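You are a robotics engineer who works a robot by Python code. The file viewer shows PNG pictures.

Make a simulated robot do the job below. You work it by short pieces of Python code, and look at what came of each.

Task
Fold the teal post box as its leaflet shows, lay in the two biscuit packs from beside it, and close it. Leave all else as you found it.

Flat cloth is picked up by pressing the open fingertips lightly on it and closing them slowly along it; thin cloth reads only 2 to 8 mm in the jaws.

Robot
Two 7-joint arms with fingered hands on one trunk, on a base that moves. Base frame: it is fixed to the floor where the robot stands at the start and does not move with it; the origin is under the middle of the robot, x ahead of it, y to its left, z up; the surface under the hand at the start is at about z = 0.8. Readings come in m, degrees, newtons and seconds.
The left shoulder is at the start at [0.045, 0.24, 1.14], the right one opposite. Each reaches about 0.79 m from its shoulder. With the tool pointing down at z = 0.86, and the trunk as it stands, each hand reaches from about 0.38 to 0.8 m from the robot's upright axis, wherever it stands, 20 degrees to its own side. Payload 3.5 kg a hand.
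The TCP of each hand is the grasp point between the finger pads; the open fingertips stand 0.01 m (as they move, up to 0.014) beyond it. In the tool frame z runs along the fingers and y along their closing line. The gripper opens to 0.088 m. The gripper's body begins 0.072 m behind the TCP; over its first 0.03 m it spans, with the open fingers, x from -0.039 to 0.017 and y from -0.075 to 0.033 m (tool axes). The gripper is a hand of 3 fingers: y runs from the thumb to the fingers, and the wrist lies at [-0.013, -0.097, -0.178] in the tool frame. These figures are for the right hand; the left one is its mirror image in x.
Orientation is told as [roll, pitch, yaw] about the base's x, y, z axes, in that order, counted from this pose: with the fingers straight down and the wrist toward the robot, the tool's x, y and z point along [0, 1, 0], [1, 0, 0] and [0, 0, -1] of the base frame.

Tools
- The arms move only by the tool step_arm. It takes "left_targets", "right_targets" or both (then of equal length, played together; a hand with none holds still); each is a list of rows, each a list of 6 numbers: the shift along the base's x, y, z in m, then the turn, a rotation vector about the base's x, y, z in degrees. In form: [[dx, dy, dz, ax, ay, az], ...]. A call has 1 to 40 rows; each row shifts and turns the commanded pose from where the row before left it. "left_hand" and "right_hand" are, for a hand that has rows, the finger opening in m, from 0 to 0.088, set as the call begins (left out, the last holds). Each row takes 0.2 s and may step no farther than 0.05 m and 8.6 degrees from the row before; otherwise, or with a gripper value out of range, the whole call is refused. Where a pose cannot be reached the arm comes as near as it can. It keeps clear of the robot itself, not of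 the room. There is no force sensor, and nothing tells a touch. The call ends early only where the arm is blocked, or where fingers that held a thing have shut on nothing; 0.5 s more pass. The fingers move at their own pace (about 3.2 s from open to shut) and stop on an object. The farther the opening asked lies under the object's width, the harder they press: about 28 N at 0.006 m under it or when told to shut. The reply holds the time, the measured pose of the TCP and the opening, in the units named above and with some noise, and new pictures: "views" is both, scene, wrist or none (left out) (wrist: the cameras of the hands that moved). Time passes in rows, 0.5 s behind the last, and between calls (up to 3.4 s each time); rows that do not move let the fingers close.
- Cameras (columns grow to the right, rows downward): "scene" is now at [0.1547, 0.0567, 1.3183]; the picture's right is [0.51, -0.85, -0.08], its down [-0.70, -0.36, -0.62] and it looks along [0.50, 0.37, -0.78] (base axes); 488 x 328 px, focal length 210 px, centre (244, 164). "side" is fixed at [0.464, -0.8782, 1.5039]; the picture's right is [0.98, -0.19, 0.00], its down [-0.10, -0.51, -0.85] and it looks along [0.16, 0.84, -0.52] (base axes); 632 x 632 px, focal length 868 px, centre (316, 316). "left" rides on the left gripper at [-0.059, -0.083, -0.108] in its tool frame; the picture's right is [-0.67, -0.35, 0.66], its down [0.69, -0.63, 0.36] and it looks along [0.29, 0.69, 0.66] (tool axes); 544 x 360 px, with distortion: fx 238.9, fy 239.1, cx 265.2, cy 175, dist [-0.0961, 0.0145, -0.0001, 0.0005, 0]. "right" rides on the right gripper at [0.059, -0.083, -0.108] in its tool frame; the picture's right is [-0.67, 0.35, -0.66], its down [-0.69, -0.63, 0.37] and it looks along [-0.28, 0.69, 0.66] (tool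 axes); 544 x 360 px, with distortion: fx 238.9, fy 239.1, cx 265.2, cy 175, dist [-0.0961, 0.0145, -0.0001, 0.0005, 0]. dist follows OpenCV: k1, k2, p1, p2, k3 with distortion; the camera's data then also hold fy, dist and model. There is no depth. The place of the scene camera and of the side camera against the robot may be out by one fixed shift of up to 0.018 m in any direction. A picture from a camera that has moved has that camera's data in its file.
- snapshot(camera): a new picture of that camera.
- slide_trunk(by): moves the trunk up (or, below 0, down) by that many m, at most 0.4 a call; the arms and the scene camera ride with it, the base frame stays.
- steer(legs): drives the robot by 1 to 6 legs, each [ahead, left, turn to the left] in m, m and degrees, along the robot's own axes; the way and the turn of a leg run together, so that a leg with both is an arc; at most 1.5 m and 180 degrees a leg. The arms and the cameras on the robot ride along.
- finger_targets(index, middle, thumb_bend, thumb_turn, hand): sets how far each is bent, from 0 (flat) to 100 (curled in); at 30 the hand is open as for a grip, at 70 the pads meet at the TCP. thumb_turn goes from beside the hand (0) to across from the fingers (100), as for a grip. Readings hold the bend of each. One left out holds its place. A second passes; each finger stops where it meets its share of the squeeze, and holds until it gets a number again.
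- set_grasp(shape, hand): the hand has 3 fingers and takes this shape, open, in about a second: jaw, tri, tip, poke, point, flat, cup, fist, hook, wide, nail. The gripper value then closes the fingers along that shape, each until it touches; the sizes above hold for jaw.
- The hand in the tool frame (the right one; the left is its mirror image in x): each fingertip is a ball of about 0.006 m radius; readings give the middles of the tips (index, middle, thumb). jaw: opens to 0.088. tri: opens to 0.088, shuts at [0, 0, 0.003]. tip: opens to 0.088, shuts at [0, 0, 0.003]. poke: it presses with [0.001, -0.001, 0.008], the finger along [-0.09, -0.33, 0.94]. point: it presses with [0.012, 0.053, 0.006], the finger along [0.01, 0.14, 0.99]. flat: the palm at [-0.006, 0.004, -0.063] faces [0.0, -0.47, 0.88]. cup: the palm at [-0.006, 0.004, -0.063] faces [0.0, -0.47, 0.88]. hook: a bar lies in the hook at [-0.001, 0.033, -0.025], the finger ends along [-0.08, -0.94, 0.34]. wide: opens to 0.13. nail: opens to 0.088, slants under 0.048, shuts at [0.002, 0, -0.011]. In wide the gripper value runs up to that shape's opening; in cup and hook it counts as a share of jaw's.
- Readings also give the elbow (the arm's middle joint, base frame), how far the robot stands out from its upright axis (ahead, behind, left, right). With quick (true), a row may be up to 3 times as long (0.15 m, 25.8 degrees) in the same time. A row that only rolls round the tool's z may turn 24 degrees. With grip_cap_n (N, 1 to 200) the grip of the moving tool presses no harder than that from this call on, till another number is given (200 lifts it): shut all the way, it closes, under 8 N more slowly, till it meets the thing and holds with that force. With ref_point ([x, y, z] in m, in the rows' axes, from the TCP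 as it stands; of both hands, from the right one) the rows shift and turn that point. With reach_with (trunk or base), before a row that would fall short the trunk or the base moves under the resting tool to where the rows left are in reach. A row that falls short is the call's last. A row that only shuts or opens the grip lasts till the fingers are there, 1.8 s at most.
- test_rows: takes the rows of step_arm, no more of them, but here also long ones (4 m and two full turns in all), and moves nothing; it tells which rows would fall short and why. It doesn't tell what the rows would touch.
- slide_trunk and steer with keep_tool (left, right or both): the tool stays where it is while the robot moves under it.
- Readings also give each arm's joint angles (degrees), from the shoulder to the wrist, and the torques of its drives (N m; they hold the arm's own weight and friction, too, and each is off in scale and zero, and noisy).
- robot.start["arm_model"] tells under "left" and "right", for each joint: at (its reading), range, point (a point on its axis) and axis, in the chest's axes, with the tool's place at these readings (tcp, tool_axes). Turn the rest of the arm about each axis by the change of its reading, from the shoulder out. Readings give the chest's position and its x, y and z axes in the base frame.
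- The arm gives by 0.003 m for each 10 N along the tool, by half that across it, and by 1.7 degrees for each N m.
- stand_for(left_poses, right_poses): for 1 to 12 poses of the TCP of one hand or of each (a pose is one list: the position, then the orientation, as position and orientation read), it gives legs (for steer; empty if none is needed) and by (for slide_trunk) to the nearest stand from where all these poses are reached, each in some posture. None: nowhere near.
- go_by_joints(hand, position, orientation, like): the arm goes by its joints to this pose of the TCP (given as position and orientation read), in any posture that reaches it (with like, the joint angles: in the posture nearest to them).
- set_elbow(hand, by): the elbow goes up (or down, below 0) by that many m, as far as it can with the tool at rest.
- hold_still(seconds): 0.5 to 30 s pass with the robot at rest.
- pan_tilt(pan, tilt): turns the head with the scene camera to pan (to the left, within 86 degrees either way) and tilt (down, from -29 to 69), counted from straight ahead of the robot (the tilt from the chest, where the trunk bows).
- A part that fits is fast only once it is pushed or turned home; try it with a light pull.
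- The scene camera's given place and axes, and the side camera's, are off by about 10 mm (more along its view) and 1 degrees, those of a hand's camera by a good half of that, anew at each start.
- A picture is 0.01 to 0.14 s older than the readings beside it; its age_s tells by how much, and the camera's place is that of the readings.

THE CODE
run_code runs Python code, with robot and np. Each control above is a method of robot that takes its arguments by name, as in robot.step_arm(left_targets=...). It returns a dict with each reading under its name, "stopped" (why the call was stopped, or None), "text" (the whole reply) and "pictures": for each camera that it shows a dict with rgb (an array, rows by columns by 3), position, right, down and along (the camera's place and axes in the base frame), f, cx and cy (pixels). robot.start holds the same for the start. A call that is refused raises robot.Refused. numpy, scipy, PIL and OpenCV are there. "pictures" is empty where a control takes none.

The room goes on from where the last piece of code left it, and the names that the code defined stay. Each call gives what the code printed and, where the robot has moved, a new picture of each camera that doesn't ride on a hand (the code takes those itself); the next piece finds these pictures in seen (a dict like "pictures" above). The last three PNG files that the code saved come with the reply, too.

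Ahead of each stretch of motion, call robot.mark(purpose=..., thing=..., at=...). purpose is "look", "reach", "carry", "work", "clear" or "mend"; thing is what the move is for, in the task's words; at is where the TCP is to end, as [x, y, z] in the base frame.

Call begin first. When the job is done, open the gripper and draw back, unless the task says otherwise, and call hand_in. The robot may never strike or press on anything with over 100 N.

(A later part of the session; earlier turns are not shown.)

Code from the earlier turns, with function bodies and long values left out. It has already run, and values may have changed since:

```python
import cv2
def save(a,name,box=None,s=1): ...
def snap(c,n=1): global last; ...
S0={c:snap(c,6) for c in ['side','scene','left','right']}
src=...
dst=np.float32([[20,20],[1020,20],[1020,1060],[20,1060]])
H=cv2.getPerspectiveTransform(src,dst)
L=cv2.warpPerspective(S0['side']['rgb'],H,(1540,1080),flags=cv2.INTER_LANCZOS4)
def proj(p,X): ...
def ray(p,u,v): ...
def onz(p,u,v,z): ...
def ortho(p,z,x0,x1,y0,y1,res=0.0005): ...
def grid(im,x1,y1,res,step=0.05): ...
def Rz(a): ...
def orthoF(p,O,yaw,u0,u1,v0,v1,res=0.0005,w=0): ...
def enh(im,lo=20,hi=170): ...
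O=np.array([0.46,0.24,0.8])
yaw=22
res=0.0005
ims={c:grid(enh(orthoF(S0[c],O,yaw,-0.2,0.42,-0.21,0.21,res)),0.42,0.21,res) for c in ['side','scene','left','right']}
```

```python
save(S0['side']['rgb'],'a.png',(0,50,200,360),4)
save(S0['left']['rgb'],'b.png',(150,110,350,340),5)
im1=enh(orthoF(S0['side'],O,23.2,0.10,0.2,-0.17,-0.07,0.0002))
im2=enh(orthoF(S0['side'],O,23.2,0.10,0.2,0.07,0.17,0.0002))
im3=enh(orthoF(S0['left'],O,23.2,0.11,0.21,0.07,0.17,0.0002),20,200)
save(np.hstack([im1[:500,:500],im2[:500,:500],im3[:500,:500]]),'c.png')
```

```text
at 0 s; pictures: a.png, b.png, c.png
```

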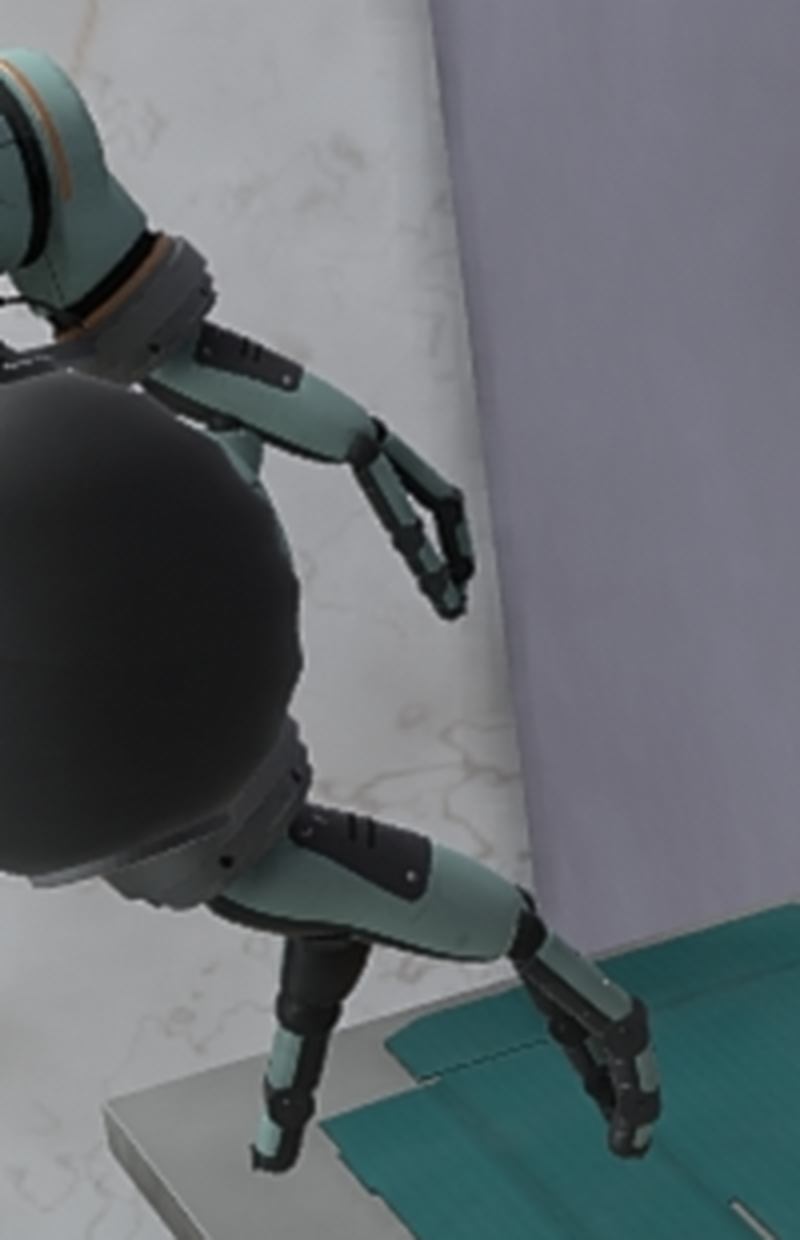

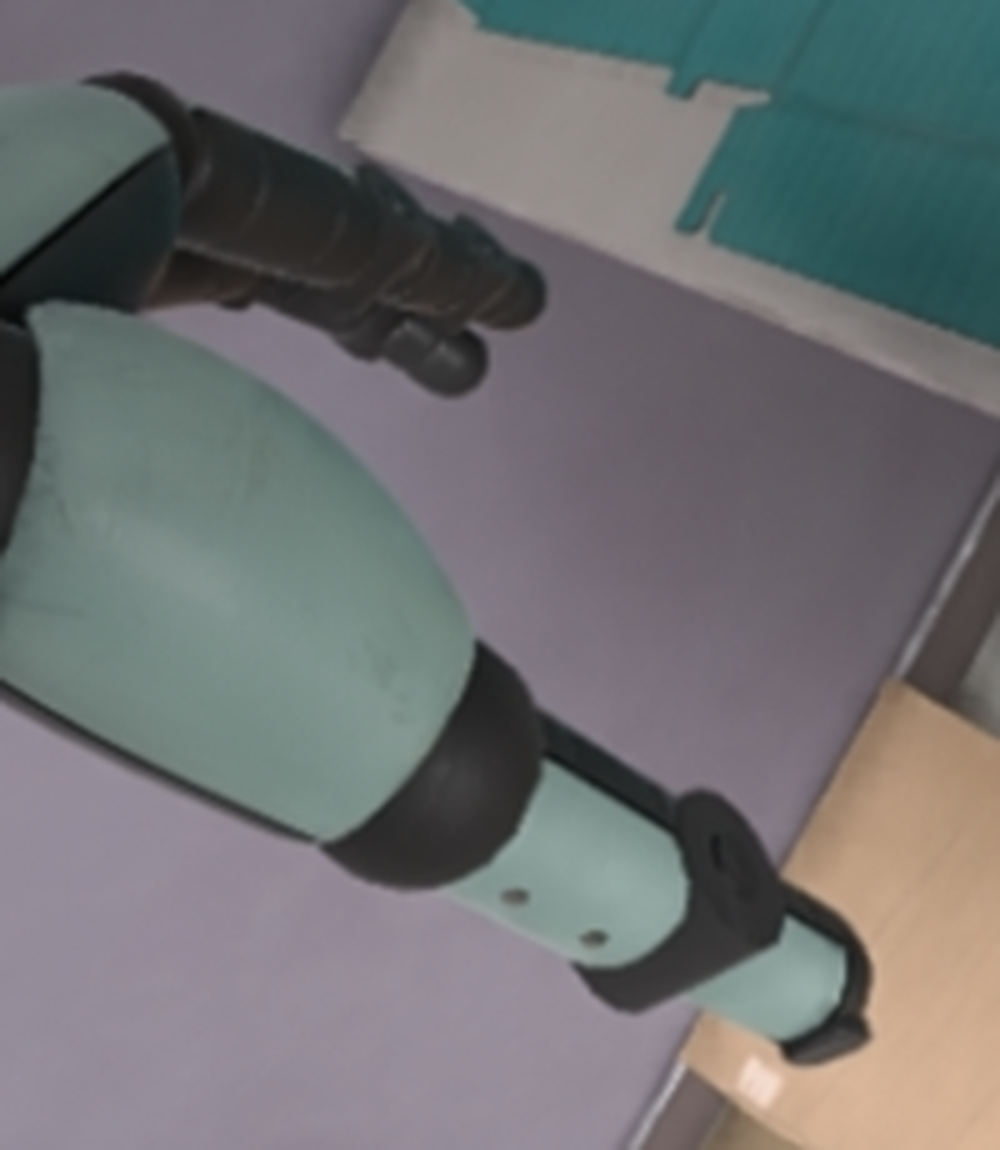

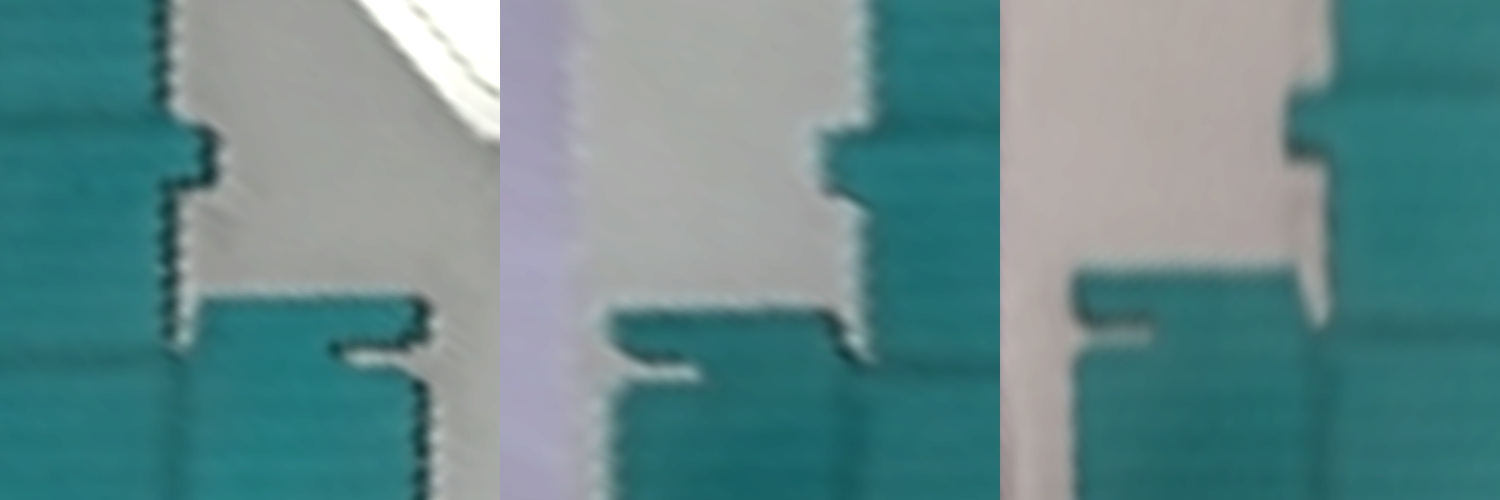

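```python
from scipy.spatial.transform import Rotation as Rot
from scipy.optimize import least_squares
from scipy.ndimage import map_coordinates
R0=np.array([[0,1,0],[1,0,0],[0,0,-1.]]).T
def Rtool(o): return Rot.from_euler('xyz',o,degrees=True).as_matrix()@R0
def ori(R): return Rot.from_matrix(R@R0.T).as_euler('xyz',degrees=True)
def corr(p,c):
    # c: shift (camera axes, m), turn (camera axes, rad)
    A=np.stack([p['right'],p['down'],p['along']],1); U,_,Vt=np.linalg.svd(A); A=U@Vt
    q=dict(p); q['position']=p['position']+A@c[:3]; B=A@Rot.from_rotvec(c[3:6]).as_matrix()
    q['right'],q['down'],q['along']=B.T; return q
G=dict(wi=0.099,uf=-0.100,vs=0.151,ue=-0.059,ve=0.1495,ur=0.147,wl=0.0995,ul=0.351,wb=0.100)
gk=list(G)
def edges(g):
    E=[]
    for s in (1,-1):
        E+=[((-0.095,s*g['wi']),(-0.066,s*g['wi']),(0,s)),((g['uf'],s*0.078),(g['uf'],s*0.094),(-1,0)),
            ((0.006,s*g['vs']),(0.125,s*g['vs']),(0,s)),((g['ue'],s*0.109),(g['ue'],s*0.135),(-1,0)),
            ((-0.036,s*g['ve']),(-0.006,s*g['ve']),(0,s)),((g['ur'],s*0.113),(g['ur'],s*0.146),(1,0)),
            ((0.19,s*g['wl']),(0.30,s*g['wl']),(0,s)),((g['ul'],0),(g['ul'],s*0.075),(1,0)),((g['uf'],0),(g['uf'],s*0.035),(-1,0))]
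    return E
def samples(g,n=8):
    Pp=[];N=[]
    for a,b,nn in edges(g):
        for t in np.linspace(0,1,n): Pp.append(np.array(a)*(1-t)+np.array(b)*t);N.append(nn)
    return np.c_[np.array(Pp),np.zeros(len(Pp))],np.c_[np.array(N,float),np.zeros(len(N))]
TH=0.0015
def world_s(g,pose,p):
    Q,N=samples(g); R=Rz(pose[3]); X=Q@R.T+pose[:3]; Nw=N@R.T
    far=((p['position']-X)*Nw).sum(1)<0
    X[:,2]+=far*TH
    return X,Nw
def find_edges(p,X,Nw,T=None,rng=6):
    im=p['f32'] if 'f32' in p else p['rgb'].astype(np.float32)
    if T is None: T=np.cross(Nw,[0,0,1])
    a=proj(p,X); t=proj(p,X+T*0.001)-a; t/=np.linalg.norm(t,axis=1)[:,None]+1e-12
    n=np.c_[t[:,1],-t[:,0]]; n*=np.sign(((proj(p,X+Nw*0.001)-a)*n).sum(1))[:,None]
    out=[]; s=np.arange(-rng-3,rng+3.01,0.25); h,w=im.shape[:2]
    for i in range(len(a)):
        q=a[i]+s[:,None]*n[i]
        if q.min()<2 or q[:,0].max()>w-2 or q[:,1].max()>h-2: continue
        pr=np.stack([map_coordinates(im[...,c],[q[:,1]-0.5,q[:,0]-0.5],order=1) for c in range(3)],1)
        Y=pr@[0.6,0.3,0.1]; d=Y[4:]-Y[:-4]; d[:10]=0; d[-10:]=0
        k=d.argmax()+2; ins=pr[k-10]; ou=pr[min(k+10,len(s)-1)]
        if not(ins[1]>1.45*ins[0] and ins[1]>45 and abs(ou[1]-ou[0])<0.16*ou[0] and 85<ou[0]<185): continue
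        mid=(Y[k-10]+Y[k+10])/2; j=k-6+np.argmax(Y[k-6:k+7]>mid)
        if Y[j]==Y[j-1]: continue
        ss=s[j-1]+0.25*(mid-Y[j-1])/(Y[j]-Y[j-1])
        out.append((i,a[i]+ss*n[i],n[i]))
    return out
cams=['side','scene','left','right']
CAL={c:np.zeros(6) for c in cams}
# per camera first guesses
guess={'side':(-0.005,-0.002,0.8),'scene':(-0.005,0.001,0.8),'left':(0.006,0.0,0.8),'right':(0.002,-0.006,0.8)}
OBS={}
for c in cams:
    gq=guess[c]; pose=np.r_[O+Rz(22)@np.array([gq[0],gq[1],0]),23.2]
    for rng in (8,5,3):
        X,Nw=world_s(G,pose,S0[c]); ob=find_edges(S0[c],X,Nw,rng=rng)
        I=np.array([o[0] for o in ob]);A=np.array([o[1] for o in ob]);N=np.array([o[2] for o in ob])
        f=lambda x:((proj(S0[c],world_s(G,x,S0[c])[0][I])-A)*N).sum(1)
        r=least_squares(f,pose,loss='soft_l1',f_scale=0.5,x_scale=[.001,.001,.001,.3]); pose=r.x
    OBS[c]=(I,A,N); print(c,len(I),pose.round(4),np.std(r.fun).round(2))
```

```text
side 128 [ 0.4549  0.2328  0.7992 23.5451] 0.47
scene 130 [ 0.4549  0.2395  0.797  22.7643] 0.3
left 96 [ 0.4624  0.2453  0.8039 23.8245] 0.77
right 59 [ 0.4612  0.2329  0.803  23.6359] 0.63
at 0 s; pictures: none, as the robot has not moved
```

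```python
SIG={'side':np.r_[.006,.006,.01,np.radians([.6,.6,.6])],'scene':np.r_[.006,.006,.01,np.radians([.6,.6,.6])],
     'left':np.r_[.003,.003,.005,np.radians([.35,.35,.35])],'right':np.r_[.003,.003,.005,np.radians([.35,.35,.35])]}
def unpack(x): return x[:4],dict(zip(gk,x[4:4+len(gk)])),{c:x[4+len(gk)+6*i:4+len(gk)+6*i+6] for i,c in enumerate(cams)}
def fj(x):
    pose,g,cal=unpack(x); R=[]
    for c in cams:
        p=corr(S0[c],cal[c]); I,A,N=OBS[c]
        R+=[((proj(p,world_s(g,pose,p)[0][I])-A)*N).sum(1)/0.4,cal[c]/SIG[c]]
    R.append([(g[k]-G[k])/0.02 for k in gk]); return np.concatenate(R)
x0=np.r_[0.459,0.238,0.8,23.4,[G[k] for k in gk],np.zeros(24)]
r=least_squares(fj,x0,loss='soft_l1',f_scale=2,x_scale=np.r_[.001,.001,.001,.3,np.ones(len(gk)+24)*.001])
pose,G2,cal=unpack(r.x); sd=np.sqrt(np.diag(np.linalg.inv(r.jac.T@r.jac)))
print(pose.round(4),sd[:4].round(4),np.std(r.fun)); print({k:round(v,4) for k,v in G2.items()},sd[4:13].round(4))
for c in cams: print(c,(cal[c][:3]*1000).round(1),np.degrees(cal[c][3:]).round(2))
CAL=cal; BP=pose.copy()
res=0.0005
im=grid(enh(orthoF(corr(S0['side'],CAL['side']),BP[:3],BP[3],-0.2,0.40,-0.21,0.21,res,0.001)),0.40,0.21,res,0.05)
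im2=grid(enh(orthoF(corr(S0['left'],CAL['left']),BP[:3],BP[3],-0.2,0.40,-0.21,0.21,res,0.001)),0.40,0.21,res,0.05)
save(np.hstack([im,im2]),'a.png')
ims=[grid(enh(orthoF(corr(S0[c],CAL[c]),BP[:3],BP[3],-0.18,0.14,-0.52,-0.13,res,0.012),30,190),0.14,-0.13,res,0.05) for c in ('side','right')]
save(np.hstack(ims),'b.png')
save(enh(S0['side']['rgb'],30,190),'c.png',(160,360,400,570),5)
```

```text
[ 0.464   0.2407  0.8021 23.4976] [0.0098 0.0047 0.0035 0.197 ] 0.4699902405995175
{'wi': np.float64(0.0997), 'uf': np.float64(-0.1031), 'vs': np.float64(0.1523), 'ue': np.float64(-0.0594), 've': np.float64(0.1509), 'ur': np.float64(0.1465), 'wl': np.float64(0.1), 'ul': np.float64(0.3544), 'wb': np.float64(0.1)} [0.0007 0.0101 0.0011 0.0101 0.0011 0.01   0.0007 0.0102 0.02  ]
side [ 0.  -3.4 -5.5] [ 0.17  0.34 -0.08]
scene [10.  -2.5 -3.7] [ 0.53 -0.66 -0.41]
left [ 3.1  0.4 -1.5] [0.52 0.06 0.02]
right [-2.1 -2.7 -2.3] [ 0.12 -0.18  0.28]
at 0 s; pictures: a.png, b.png, c.png
```

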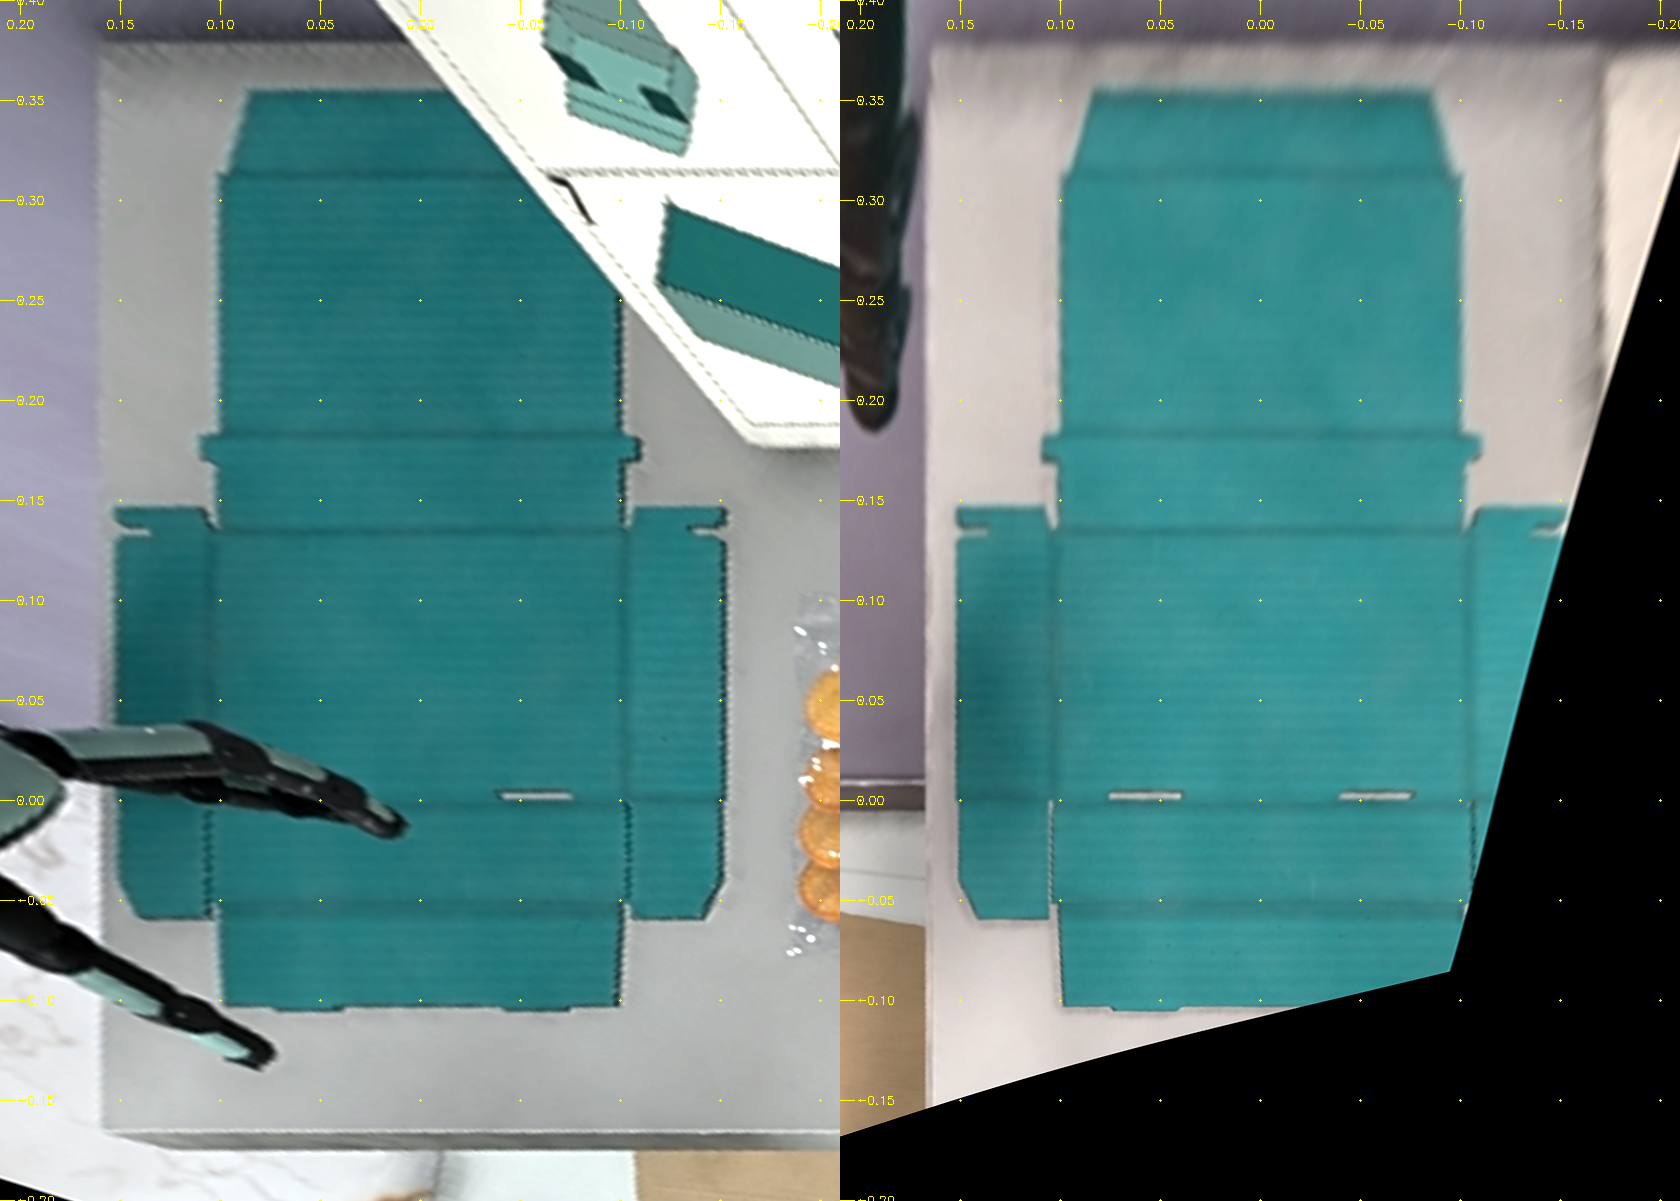

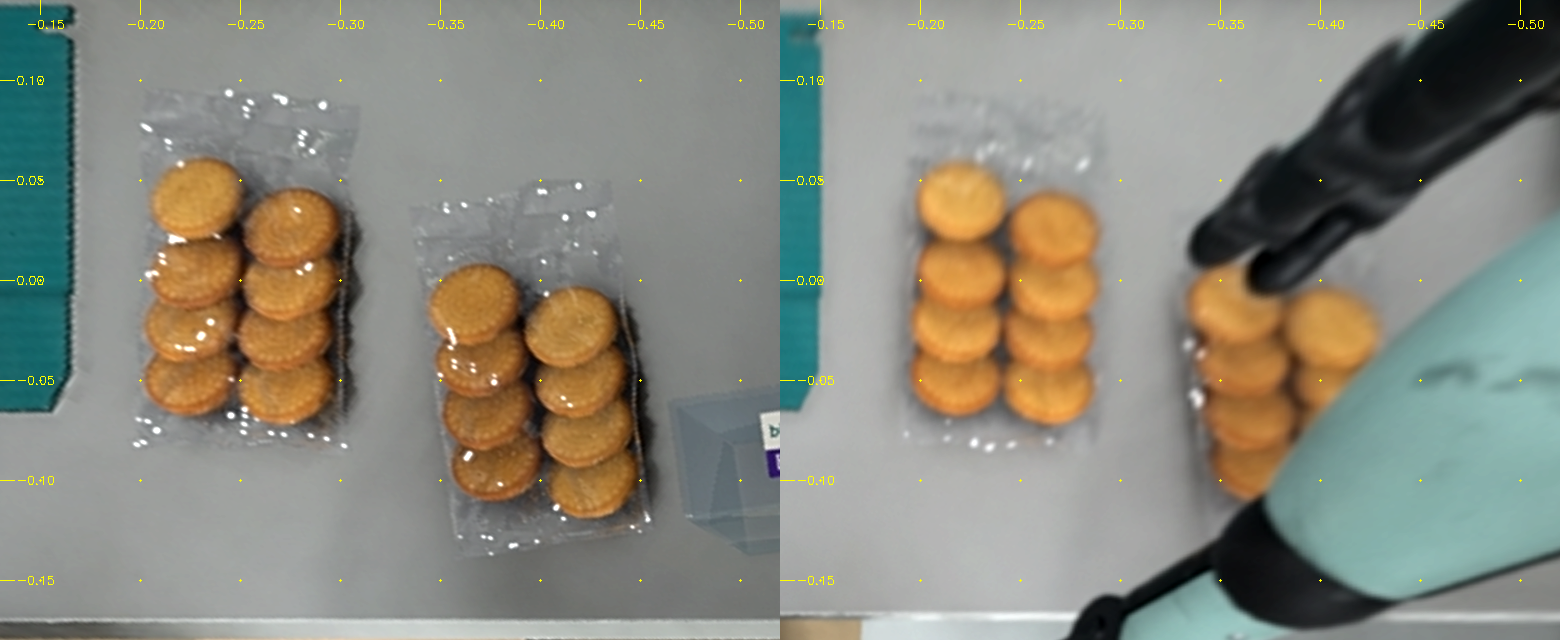

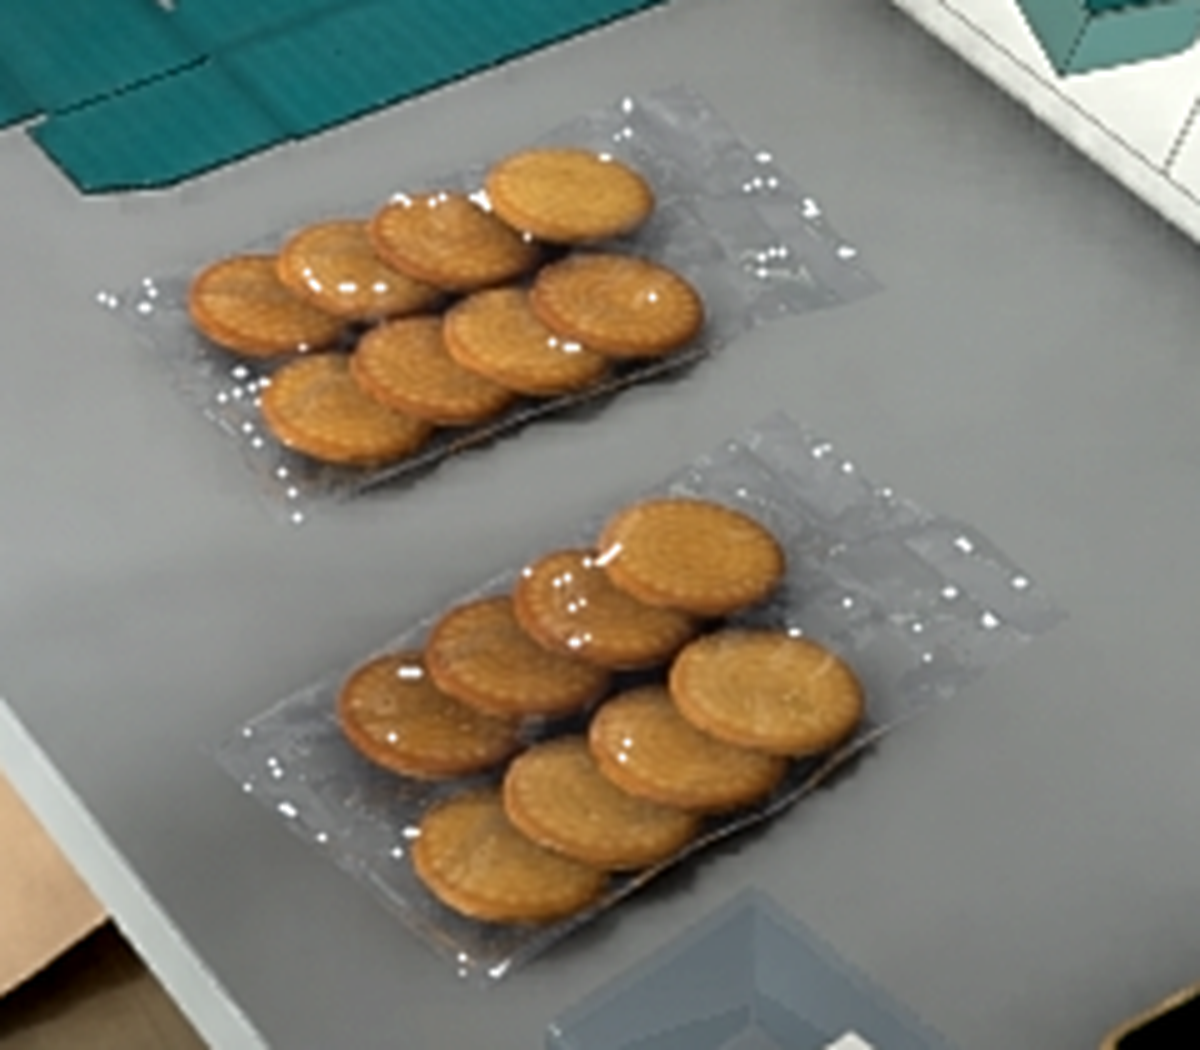

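```python
AM=robot.start['arm_model']
TO=BP[:3].copy(); TY=BP[3]; RT=Rz(TY)
def W(p): return TO+np.asarray(p,float)@RT.T
def Tf(p): return (np.asarray(p,float)-TO)@RT
def rv(ax,a): return Rot.from_rotvec(np.radians(a)*np.asarray(ax,float)/np.linalg.norm(ax)).as_matrix()
def HR(yaw,pitch=0,roll=0):
    # tool rotation in table frame; pitch>0 swings the fingers forward/up (wrist lower); roll about the closing line
    return Rz(yaw)@rv([1,0,0],roll)@rv([0,1,0],-pitch)@R0
def fk(h,q,full=False):
    m=AM[h]; R=np.eye(3); t=np.zeros(3); pts=[];axs=[]
    for i in range(7):
        a=np.array(m['axis'][i]); p=np.array(m['point'][i]); pts.append(R@p+t); axs.append(R@a)
        Ri=rv(a,q[i]-m['at'][i]); t=t+R@(p-Ri@p); R=R@Ri
    pos=R@np.array(m['tcp'])+t; Rt=R@np.array(m['tool_axes']).T
    return (pos,Rt,pts,axs) if full else (pos,Rt)
st=robot.start
CP0=np.array(st['chest position']); CA0=np.array(st['chest axes']).T
def ik(h,pT,RTool,stand,q0):
    Rb=Rz(stand[2]); cp=np.r_[stand[0],stand[1],-TO[2]]+Rb@CP0; ca=Rb@CA0
    p=ca.T@(np.array(pT)-cp); R=ca.T@RTool; rg=np.array(AM[h]['range'])
    def f(q):
        a,B=fk(h,q); return np.r_[(a-p)*1000,np.degrees(Rot.from_matrix(B@R.T).as_rotvec())*3,(q-q0)*0.01]
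    r=least_squares(f,np.clip(q0,rg[:,0]+3.1,rg[:,1]-3.1),bounds=(rg[:,0]+3,rg[:,1]-3))
    el=cp+ca@fk(h,r.x,True)[2][3]
    return r.x,np.linalg.norm(r.fun[:6]),el
print('robot in T',Tf([0,0,0]), 'basket',Tf(onz(S0['scene'],170,320,0.05)),Tf(onz(S0['scene'],175,290,0.05)))
B1=np.array([-0.185,0.08,0])
for stand in [(-0.52,-0.036,0),(-0.60,0.03,0)]:
    print(stand)
    for h,lst in {'right':[((0.07,-0.01,0),HR(80,0,-25)),(B1+(0.07,-0.01,0),HR(80,0,-25)),(B1+(-0.02,-0.22,-0.03),HR(75)),(B1+(-0.02,-0.19,0.02),HR(75)),((0,-0.39,0.0),HR(90)),((0,0.03,0.01),HR(0))],
                  'left':[(B1+(0.2,0.18,-0.035),HR(-80)),(B1+(0.12,0.18,0.02),HR(-80)),(B1+(0.06,0.23,-0.03),HR(-80)),(B1+(0.06,0,0),HR(-80))]}.items():
        q=np.array(st[h+'_joint angles'])
        for p,R in lst:
            q,e,el=ik(h,p,R,stand,q); print(h,np.round(p,3),q.round(0),round(e,1),el.round(2),'wrist',(np.array(p)+R@[0,-0.097,-0.178]).round(2))
```

```text
robot in T [-0.52154478 -0.03573424 -0.80210657] basket [-0.37841854  0.42338329 -0.75210657] [-0.25062862  0.44193376 -0.75210657]
(-0.52, -0.036, 0)
right [ 0.07 -0.01  0.  ] [ 105.   22. -127.   74. -161.    5. -115.] 0.0 [-0.14 -0.25  0.37] wrist [-0.02 -0.09  0.16]
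right [-0.115  0.07   0.   ] [  96.   20. -105.  103. -161.   51. -145.] 12.9 [-0.14 -0.25  0.33] wrist [-0.21 -0.01  0.16]
right [-0.205 -0.14  -0.03 ] [  78.   62. -109.  129. -161.   30. -145.] 0.0 [-0.22 -0.47  0.31] wrist [-0.23 -0.23  0.15]
right [-0.205 -0.11   0.02 ] [  86.   60. -107.  135. -155.   36. -144.] 0.0 [-0.2  -0.45  0.34] wrist [-0.23 -0.2   0.2 ]
right [ 0.   -0.39  0.  ] [  92.   61. -132.   62. -161.  -67. -103.] 0.0 [-0.21 -0.46  0.36] wrist [-0.   -0.49  0.18]
right [0.   0.03 0.01] [ 120.    3. -133.   82. -121.   45.  -68.] 0.0 [-0.18 -0.14  0.41] wrist [-0.1   0.03  0.19]
left [ 0.015  0.26  -0.035] [  39.   31.    2.   65.  101. -112.  -43.] 0.0 [-0.28  0.33  0.13] wrist [-0.    0.36  0.14]
left [-0.065  0.26   0.02 ] [  25.   41.    0.   95.  115. -114.  -24.] 0.0 [-0.35  0.39  0.12] wrist [-0.08  0.36  0.2 ]
left [-0.125  0.31  -0.03 ] [  11.   40.    8.   97.  114. -114.  -35.] 0.0 [-0.41  0.4   0.11] wrist [-0.14  0.41  0.15]
left [-0.125  0.08   0.   ] [  21.   21.  -14.  115.   92. -113.   -5.] 0.0 [-0.36  0.3   0.06] wrist [-0.14  0.18  0.18]
(-0.6, 0.03, 0)
right [ 0.07 -0.01  0.  ] [  98.   21. -131.   49. -161.  -19. -105.] 0.0 [-0.22 -0.2   0.33] wrist [-0.02 -0.09  0.16]
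right [-0.115  0.07   0.   ] [  91.   32. -104.  100. -161.   38. -151.] 0.0 [-0.23 -0.26  0.32] wrist [-0.21 -0.01  0.16]
right [-0.205 -0.14  -0.03 ] [  96.   62. -130.  114. -148.    0. -138.] 0.0 [-0.29 -0.39  0.38] wrist [-0.23 -0.23  0.15]
right [-0.205 -0.11   0.02 ] [ 107.   61. -132.  120. -144.    3. -135.] 0.0 [-0.28 -0.37  0.42] wrist [-0.23 -0.2   0.2 ]
right [ 0.   -0.39  0.  ] [  76.   45. -113.   11. -159.  -97.  -92.] 25.4 [-0.27 -0.34  0.26] wrist [-0.   -0.49  0.18]
right [0.   0.03 0.01] [ 115.    9. -140.   71. -112.   33.  -80.] 0.0 [-0.24 -0.11  0.4 ] wrist [-0.1   0.03  0.19]
left [ 0.015  0.26  -0.035] [  61.   21.    6.   31.   83. -101.  -58.] 0.0 [-0.27  0.32  0.19] wrist [-0.    0.36  0.14]
left [-0.065  0.26   0.02 ] [  41.   30.   -4.   78.  104. -115.  -26.] 0.0 [-0.35  0.39  0.13] wrist [-0.08  0.36  0.2 ]
left [-0.125  0.31  -0.03 ] [  27.   32.    2.   86.  105. -114.  -32.] 0.0 [-0.41  0.41  0.1 ] wrist [-0.14  0.41  0.15]
left [-0.125  0.08   0.   ] [  36.   11.  -15.   94.   83. -109.  -10.] 0.0 [-0.37  0.3   0.08] wrist [-0.14  0.18  0.18]
at 0 s; pictures: none, as the robot has not moved
```

```python
for h in ('left','right'):
    for q in ([30,30,0,90,100,-110,-30],[0,0,0,90,0,0,0]):
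        p,R,pts,axs=fk(h,np.array(q,float),True); print(h,q,p.round(3),R.round(2).tolist())
stand=(-0.60,0.03,0)
seq=[((0.05,-0.01,0.05),HR(75,0,-25)),((0.07,-0.01,0),HR(75,0,-25)),(B1+(0.07,-0.01,0),HR(75,0,-25)),(B1+(-0.02,-0.22,-0.03),HR(75)),(B1+(-0.02,-0.19,0.02),HR(75)),(B1+(-0.06,-0.13,0.0),HR(40)),((0,-0.25,0.0),HR(90)),((-0.02,0.03,0.01),HR(0))]
for q0 in ([30,30,0,90,100,-110,-30],[30,30,0,90,-100,110,30],[30,30,0,90,-100,-110,30],[30,30,0,90,100,110,30]):
    q=np.array(q0,float); print(q0)
    for p,R in seq:
        q,e,el=ik('right',p,R,stand,q); print('  ',np.round(p,3),q.round(0),round(e,1),el.round(2))
```

```text
left [30, 30, 0, 90, 100, -110, -30] [ 0.531  0.247 -0.265] [[0.95, 0.19, 0.24], [0.19, -0.98, 0.0], [0.24, 0.04, -0.97]]
left [0, 0, 0, 90, 0, 0, 0] [ 0.554  0.227 -0.361] [[-0.0, 0.6, 0.8], [1.0, -0.0, 0.0], [0.0, 0.8, -0.6]]
right [30, 30, 0, 90, 100, -110, -30] [ 0.531 -0.249 -0.265] [[-0.95, 0.19, 0.24], [0.19, 0.98, -0.0], [-0.24, 0.05, -0.97]]
right [0, 0, 0, 90, 0, 0, 0] [ 0.554 -0.229 -0.362] [[-0.0, 0.6, 0.8], [1.0, -0.0, 0.0], [0.0, 0.8, -0.6]]
[30, 30, 0, 90, 100, -110, -30]
   [ 0.05 -0.01  0.05] [ 57.  10. -16.  67.  60. -78. -34.] 0.0 [-0.29 -0.21  0.15]
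   [ 0.07 -0.01  0.  ] [ 59.   8. -16.  52.  59. -65. -46.] 0.0 [-0.28 -0.19  0.16]
   [-0.115  0.07   0.   ] [ 31.  -1. -27.  99.  40. -88. -18.] 0.0 [-0.41 -0.17  0.06]
   [-0.205 -0.14  -0.03 ] [  16.   29.  -12.  113.   90. -102.  -13.] 0.0 [-0.47 -0.35  0.07]
   [-0.205 -0.11   0.02 ] [  22.   31.  -15.  119.   93. -106.    0.] 0.0 [-0.44 -0.35  0.08]
   [-0.245 -0.05   0.   ] [   9.   13.  -25.  132.   50. -107.   31.] 0.0 [-0.52 -0.26  0.04]
   [ 0.   -0.25  0.  ] [  63.   26.    8.   31.   91. -117.  -59.] 0.0 [-0.27 -0.29  0.21]
   [-0.02  0.03  0.01] [ 45. -14.  -9.  77.   9. -94.  53.] 0.0 [-0.36 -0.11  0.11]
[30, 30, 0, 90, -100, 110, 30]
   [ 0.05 -0.01  0.05] [  57.   12.  -19.   67. -161.   76.  104.] 0.0 [-0.29 -0.22  0.16]
   [ 0.07 -0.01  0.  ] [  59.    8.  -16.   52. -157.   65.   98.] 0.0 [-0.28 -0.19  0.16]
   [-0.115  0.07   0.   ] [  65.   31.  -71.   99. -161.   60.  169.] 6.3 [-0.27 -0.28  0.2 ]
   [-0.205 -0.14  -0.03 ] [  42.   65.  -59.  114. -114.   48.  141.] 0.0 [-0.39 -0.45  0.23]
   [-0.205 -0.11   0.02 ] [  48.   65.  -58.  120. -118.   55.  149.] 0.0 [-0.37 -0.45  0.24]
   [-0.245 -0.05   0.   ] [  22.   40.  -35.  128. -161.   82.  169.] 35.3 [-0.44 -0.38  0.1 ]
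   [ 0.   -0.25  0.  ] [  64.   35.  -26.   31. -127.  105.   52.] 0.0 [-0.27 -0.32  0.23]
   [-0.02  0.03  0.01] [  63.   11.  -30.   54. -161.   83.  169.] 94.2 [-0.27 -0.2   0.18]
[30, 30, 0, 90, -100, -110, 30]
   [ 0.05 -0.01  0.05] [ 109.   27. -134.   67. -161.   -8. -103.] 0.0 [-0.22 -0.21  0.4 ]
   [ 0.07 -0.01  0.  ] [ 100.   21. -133.   52. -161.  -13. -102.] 0.0 [-0.22 -0.19  0.34]
   [-0.115  0.07   0.   ] [  81.   33.  -92.  100. -161.   50. -164.] 2.3 [-0.24 -0.27  0.28]
   [-0.205 -0.14  -0.03 ] [  96.   62. -130.  114. -141.    0. -145.] 0.0 [-0.29 -0.39  0.38]
   [-0.205 -0.11   0.02 ] [ 107.   61. -132.  120. -137.    3. -142.] 0.0 [-0.28 -0.37  0.42]
   [-0.245 -0.05   0.   ] [  61.   57.  -78.  130. -161.   65. -142.] 21.8 [-0.32 -0.41  0.25]
   [ 0.   -0.25  0.  ] [  85.   41. -121.   32. -161.  -81.  -87.] 0.0 [-0.25 -0.31  0.3 ]
   [-0.02  0.03  0.01] [ 119.    8. -143.   77. -116.   31.  -69.] 0.0 [-0.25 -0.1   0.42]
[30, 30, 0, 90, 100, 110, 30]
   [ 0.05 -0.01  0.05] [ 60. -17.  31.  67. 156.  91.  68.] 0.0 [-0.32 -0.09  0.16]
   [ 0.07 -0.01  0.  ] [ 63. -15.  37.  52. 161.  77.  68.] 0.0 [-0.3  -0.1   0.17]
   [-0.115  0.07   0.   ] [ 23. -20. -12.  98. 156.  92.  88.] 0.0 [-0.46 -0.09  0.07]
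   [-0.205 -0.14  -0.03 ] [ 16.  -3.  12. 113. 161. 140.  59.] 0.0 [-0.48 -0.2   0.04]
   [-0.205 -0.11   0.02 ] [ 19.  -0.   6. 119. 158. 148.  65.] 0.0 [-0.46 -0.2   0.04]
   [-0.245 -0.05   0.   ] [ -2. -20. -11. 131. 143. 115. 103.] 0.0 [-0.57 -0.1   0.05]
   [ 0.   -0.25  0.  ] [ 65.  19.  35.  31. 161. 124.  32.] 0.0 [-0.26 -0.27  0.21]
   [-0.02  0.03  0.01] [ 44. -20.   0.  77. 128.  91. 169.] 5.4 [-0.38 -0.08  0.11]
at 0 s; pictures: none, as the robot has not moved
```

```python
robot.mark(purpose='reach',thing='teal post box',at=W([-0.18,0.03,0.165]).tolist())
r=robot.steer(legs=[[-0.071,0.055,23.5]])
print(r['text'])
r=robot.pan_tilt(pan=0,tilt=48)
print(r['text'])
```

```text
time: 1.8
left_position: [0.07, 0.5788, 0.9532]
left_orientation: [0.0, 0.2, 23.5]
left_width: 0.0874
left_shape: jaw
left_bend: [30.0, 30.0, 30.0, 97.0]
left_fingertips: [[-0.0046, 0.0484, 0.0013], [0.0082, 0.0497, 0.0031], [0.0, -0.0498, 0.0007]]
left_joint angles: [-29.5, 73.5, 39.9, 131.3, 90.8, -76.2, 46.4]
left_joint torques: [1.41, 7.78, 5.58, 0.18, 0.02, 0.21, 0.04]
left_elbow: [-0.3108, 0.5136, 1.0885]
right_position: [0.2924, 0.2022, 0.9663]
right_orientation: [-0.1, 0.3, 23.5]
right_width: 0.0879
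right_shape: jaw
right_bend: [30.0, 30.0, 30.0, 97.0]
right_fingertips: [[0.0045, 0.0489, 0.0028], [-0.009, 0.0497, 0.0031], [0.0005, -0.0503, 0.001]]
right_joint angles: [113.0, 37.5, -92.7, 125.7, -148.1, 99.3, -92.9]
right_joint torques: [12.97, 1.61, 7.72, -1.92, -0.42, 0.04, -0.02]
right_elbow: [0.3618, -0.0664, 1.2468]
trunk travel left (down, up): [-0.218, 0.237]
robot x, y, heading: [-0.0793, 0.0415, 23.6]
stands out: [0.471, 0.248, 0.598, 0.343]
chest position: [-0.062, 0.0457, 1.1449]
chest axes: [[0.9057, 0.3957, -0.1518], [-0.4004, 0.9163, -0.0003], [0.139, 0.0611, 0.9884]]
head pan, tilt: [31.3, 44.1]
time: 3.1
left_position: [0.0692, 0.5799, 0.9519]
left_orientation: [-0.1, 0.1, 23.5]
left_width: 0.0874
left_shape: jaw
left_bend: [30.0, 30.0, 30.0, 97.0]
left_fingertips: [[-0.0046, 0.0484, 0.0013], [0.0082, 0.0497, 0.0031], [0.0, -0.0498, 0.0007]]
left_joint angles: [-29.6, 73.4, 40.0, 131.3, 90.9, -76.2, 46.3]
left_joint torques: [1.74, 7.54, 5.57, 0.32, 0.02, 0.26, 0.03]
left_elbow: [-0.3108, 0.5136, 1.0885]
right_position: [0.2914, 0.2032, 0.9683]
right_orientation: [-0.2, 0.2, 23.5]
right_width: 0.0879
right_shape: jaw
right_bend: [30.0, 30.0, 30.0, 97.0]
right_fingertips: [[0.0045, 0.0489, 0.0028], [-0.009, 0.0497, 0.0031], [0.0005, -0.0503, 0.001]]
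right_joint angles: [113.0, 37.4, -92.7, 125.7, -148.1, 99.3, -92.9]
right_joint torques: [12.3, 2.26, 6.85, -1.88, -0.49, 0.02, -0.07]
right_elbow: [0.3593, -0.0665, 1.2482]
trunk travel left (down, up): [-0.218, 0.237]
robot x, y, heading: [-0.0791, 0.0415, 23.6]
stands out: [0.469, 0.248, 0.599, 0.341]
chest position: [-0.0659, 0.0464, 1.1437]
chest axes: [[0.9062, 0.395, -0.1505], [-0.3998, 0.9166, -0.0016], [0.1374, 0.0616, 0.9886]]
head pan, tilt: [0.0, 47.9]
at 3 s; pictures: scene, side
```

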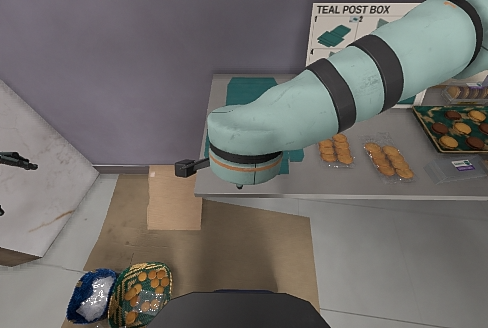

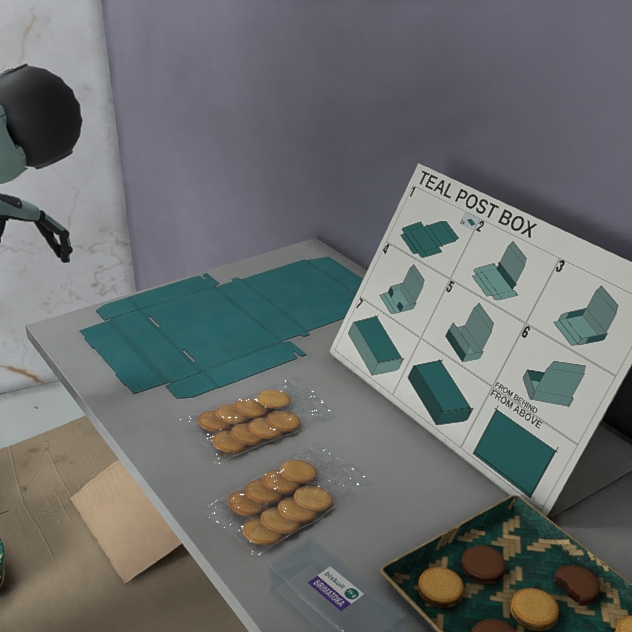

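```python
def snap(c,n=4):
    ps=[robot.snapshot(camera=c)['pictures'][c] for i in range(n)]
    p=dict(ps[0]); a=np.mean([q['rgb'].astype(np.float32) for q in ps],0)
    p['rgb']=a.round().astype(np.uint8); p['f32']=a
    for k in ('position','right','down','along'): p[k]=np.mean([q[k] for q in ps],0)
    p['sd']=np.std([q['position'] for q in ps],0); p['cam']=c
    return p
S1={c:snap(c) for c in cams}
for c in cams: S0[c]['cam']=c; print(c,S1[c]['sd'])
LR=r
def show(r):
    global LR; LR=r
    print('t',r['time'],'stopped',r['stopped'])
    for h in ('left','right'):
        R=RT.T@Rtool(r[h+'_orientation']); p=Tf(r[h+'_position'])
        e='' if h not in CMD else ' err(mm) %s rot %s'%(((p-CMD[h][0])*1000).round(1),np.degrees(Rot.from_matrix(R@CMD[h][1].T).as_rotvec()).round(1))
        print(h,p.round(4),ori(R).round(1),e,'w',r[h+'_width'],'bend',r[h+'_bend'])
        print('   q',r[h+'_joint angles'],'tq',r[h+'_joint torques'])
        print('   tips',(p+np.array(r[h+'_fingertips'])@R.T).round(4).tolist())
CMD={}
def sync(h,r): CMD[h]=(Tf(r[h+'_position']),RT.T@Rtool(r[h+'_orientation']))
RH=HR(80,0,-28)
print('wrist',RH@[-0.013,-0.097,-0.178],'cam',RH@[0.059,-0.083,-0.108],'tips',np.array(r['right_fingertips'])@RH.T)
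hov=np.array([0.045,-0.01,0.085])
robot.mark(purpose='reach',thing='teal post box',at=W([0.075,-0.01,0.008]).tolist())
r=robot.go_by_joints(hand='right',position=W(hov).tolist(),orientation=ori(RT@RH).tolist(),like=[57,12,-16,70,62,-80,-34])
CMD['right']=(hov,RH); sync('left',r)
show(r)
S2={c:snap(c) for c in cams}
save(S2['right']['rgb'],'a.png',None,2); save(S2['left']['rgb'],'b.png',None,2)
```

```text
side [0. 0. 0.]
scene [0. 0. 0.]
left [0. 0. 0.]
right [0. 0. 0.]
wrist [-0.08783632 -0.08300847  0.1632678 ] cam [-0.11564792 -0.06388856  0.06765952] tips [[ 0.00587304  0.04861879 -0.00458488]
 [ 0.01788937  0.04731232  0.00148811]
 [-0.00870693 -0.04954069 -0.00111768]]
t 7.1 stopped None
left [-0.2268  0.4686  0.1498] [-0.1  0.1  0. ]  err(mm) [0. 0. 0.] rot [0. 0. 0.] w 0.0874 bend [30.0, 30.0, 30.0, 97.0]
   q [-29.6, 73.3, 40.1, 131.3, 90.9, -76.2, 46.2] tq [2.09, 7.27, 5.16, 0.48, -0.09, 0.32, -0.03]
   tips [[-0.1784, 0.464, 0.1484], [-0.1771, 0.4768, 0.1466], [-0.2766, 0.4686, 0.1492]]
right [ 0.0469 -0.0102  0.0854] [-28.1   0.3  80.2]  err(mm) [ 1.9 -0.2  0.4] rot [-0.3 -0.   0.2] w 0.088 bend [30.0, 30.0, 30.0, 97.0]
   q [53.6, 14.2, -18.1, 80.1, 65.7, -85.2, -30.9] tq [14.67, 1.04, 4.09, 5.24, 0.07, 0.35, -0.06]
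   tips [[0.0526, 0.0385, 0.0805], [0.0646, 0.0372, 0.0866], [0.0384, -0.0597, 0.0845]]
at 7 s; pictures: scene, side, a.png, b.png
```

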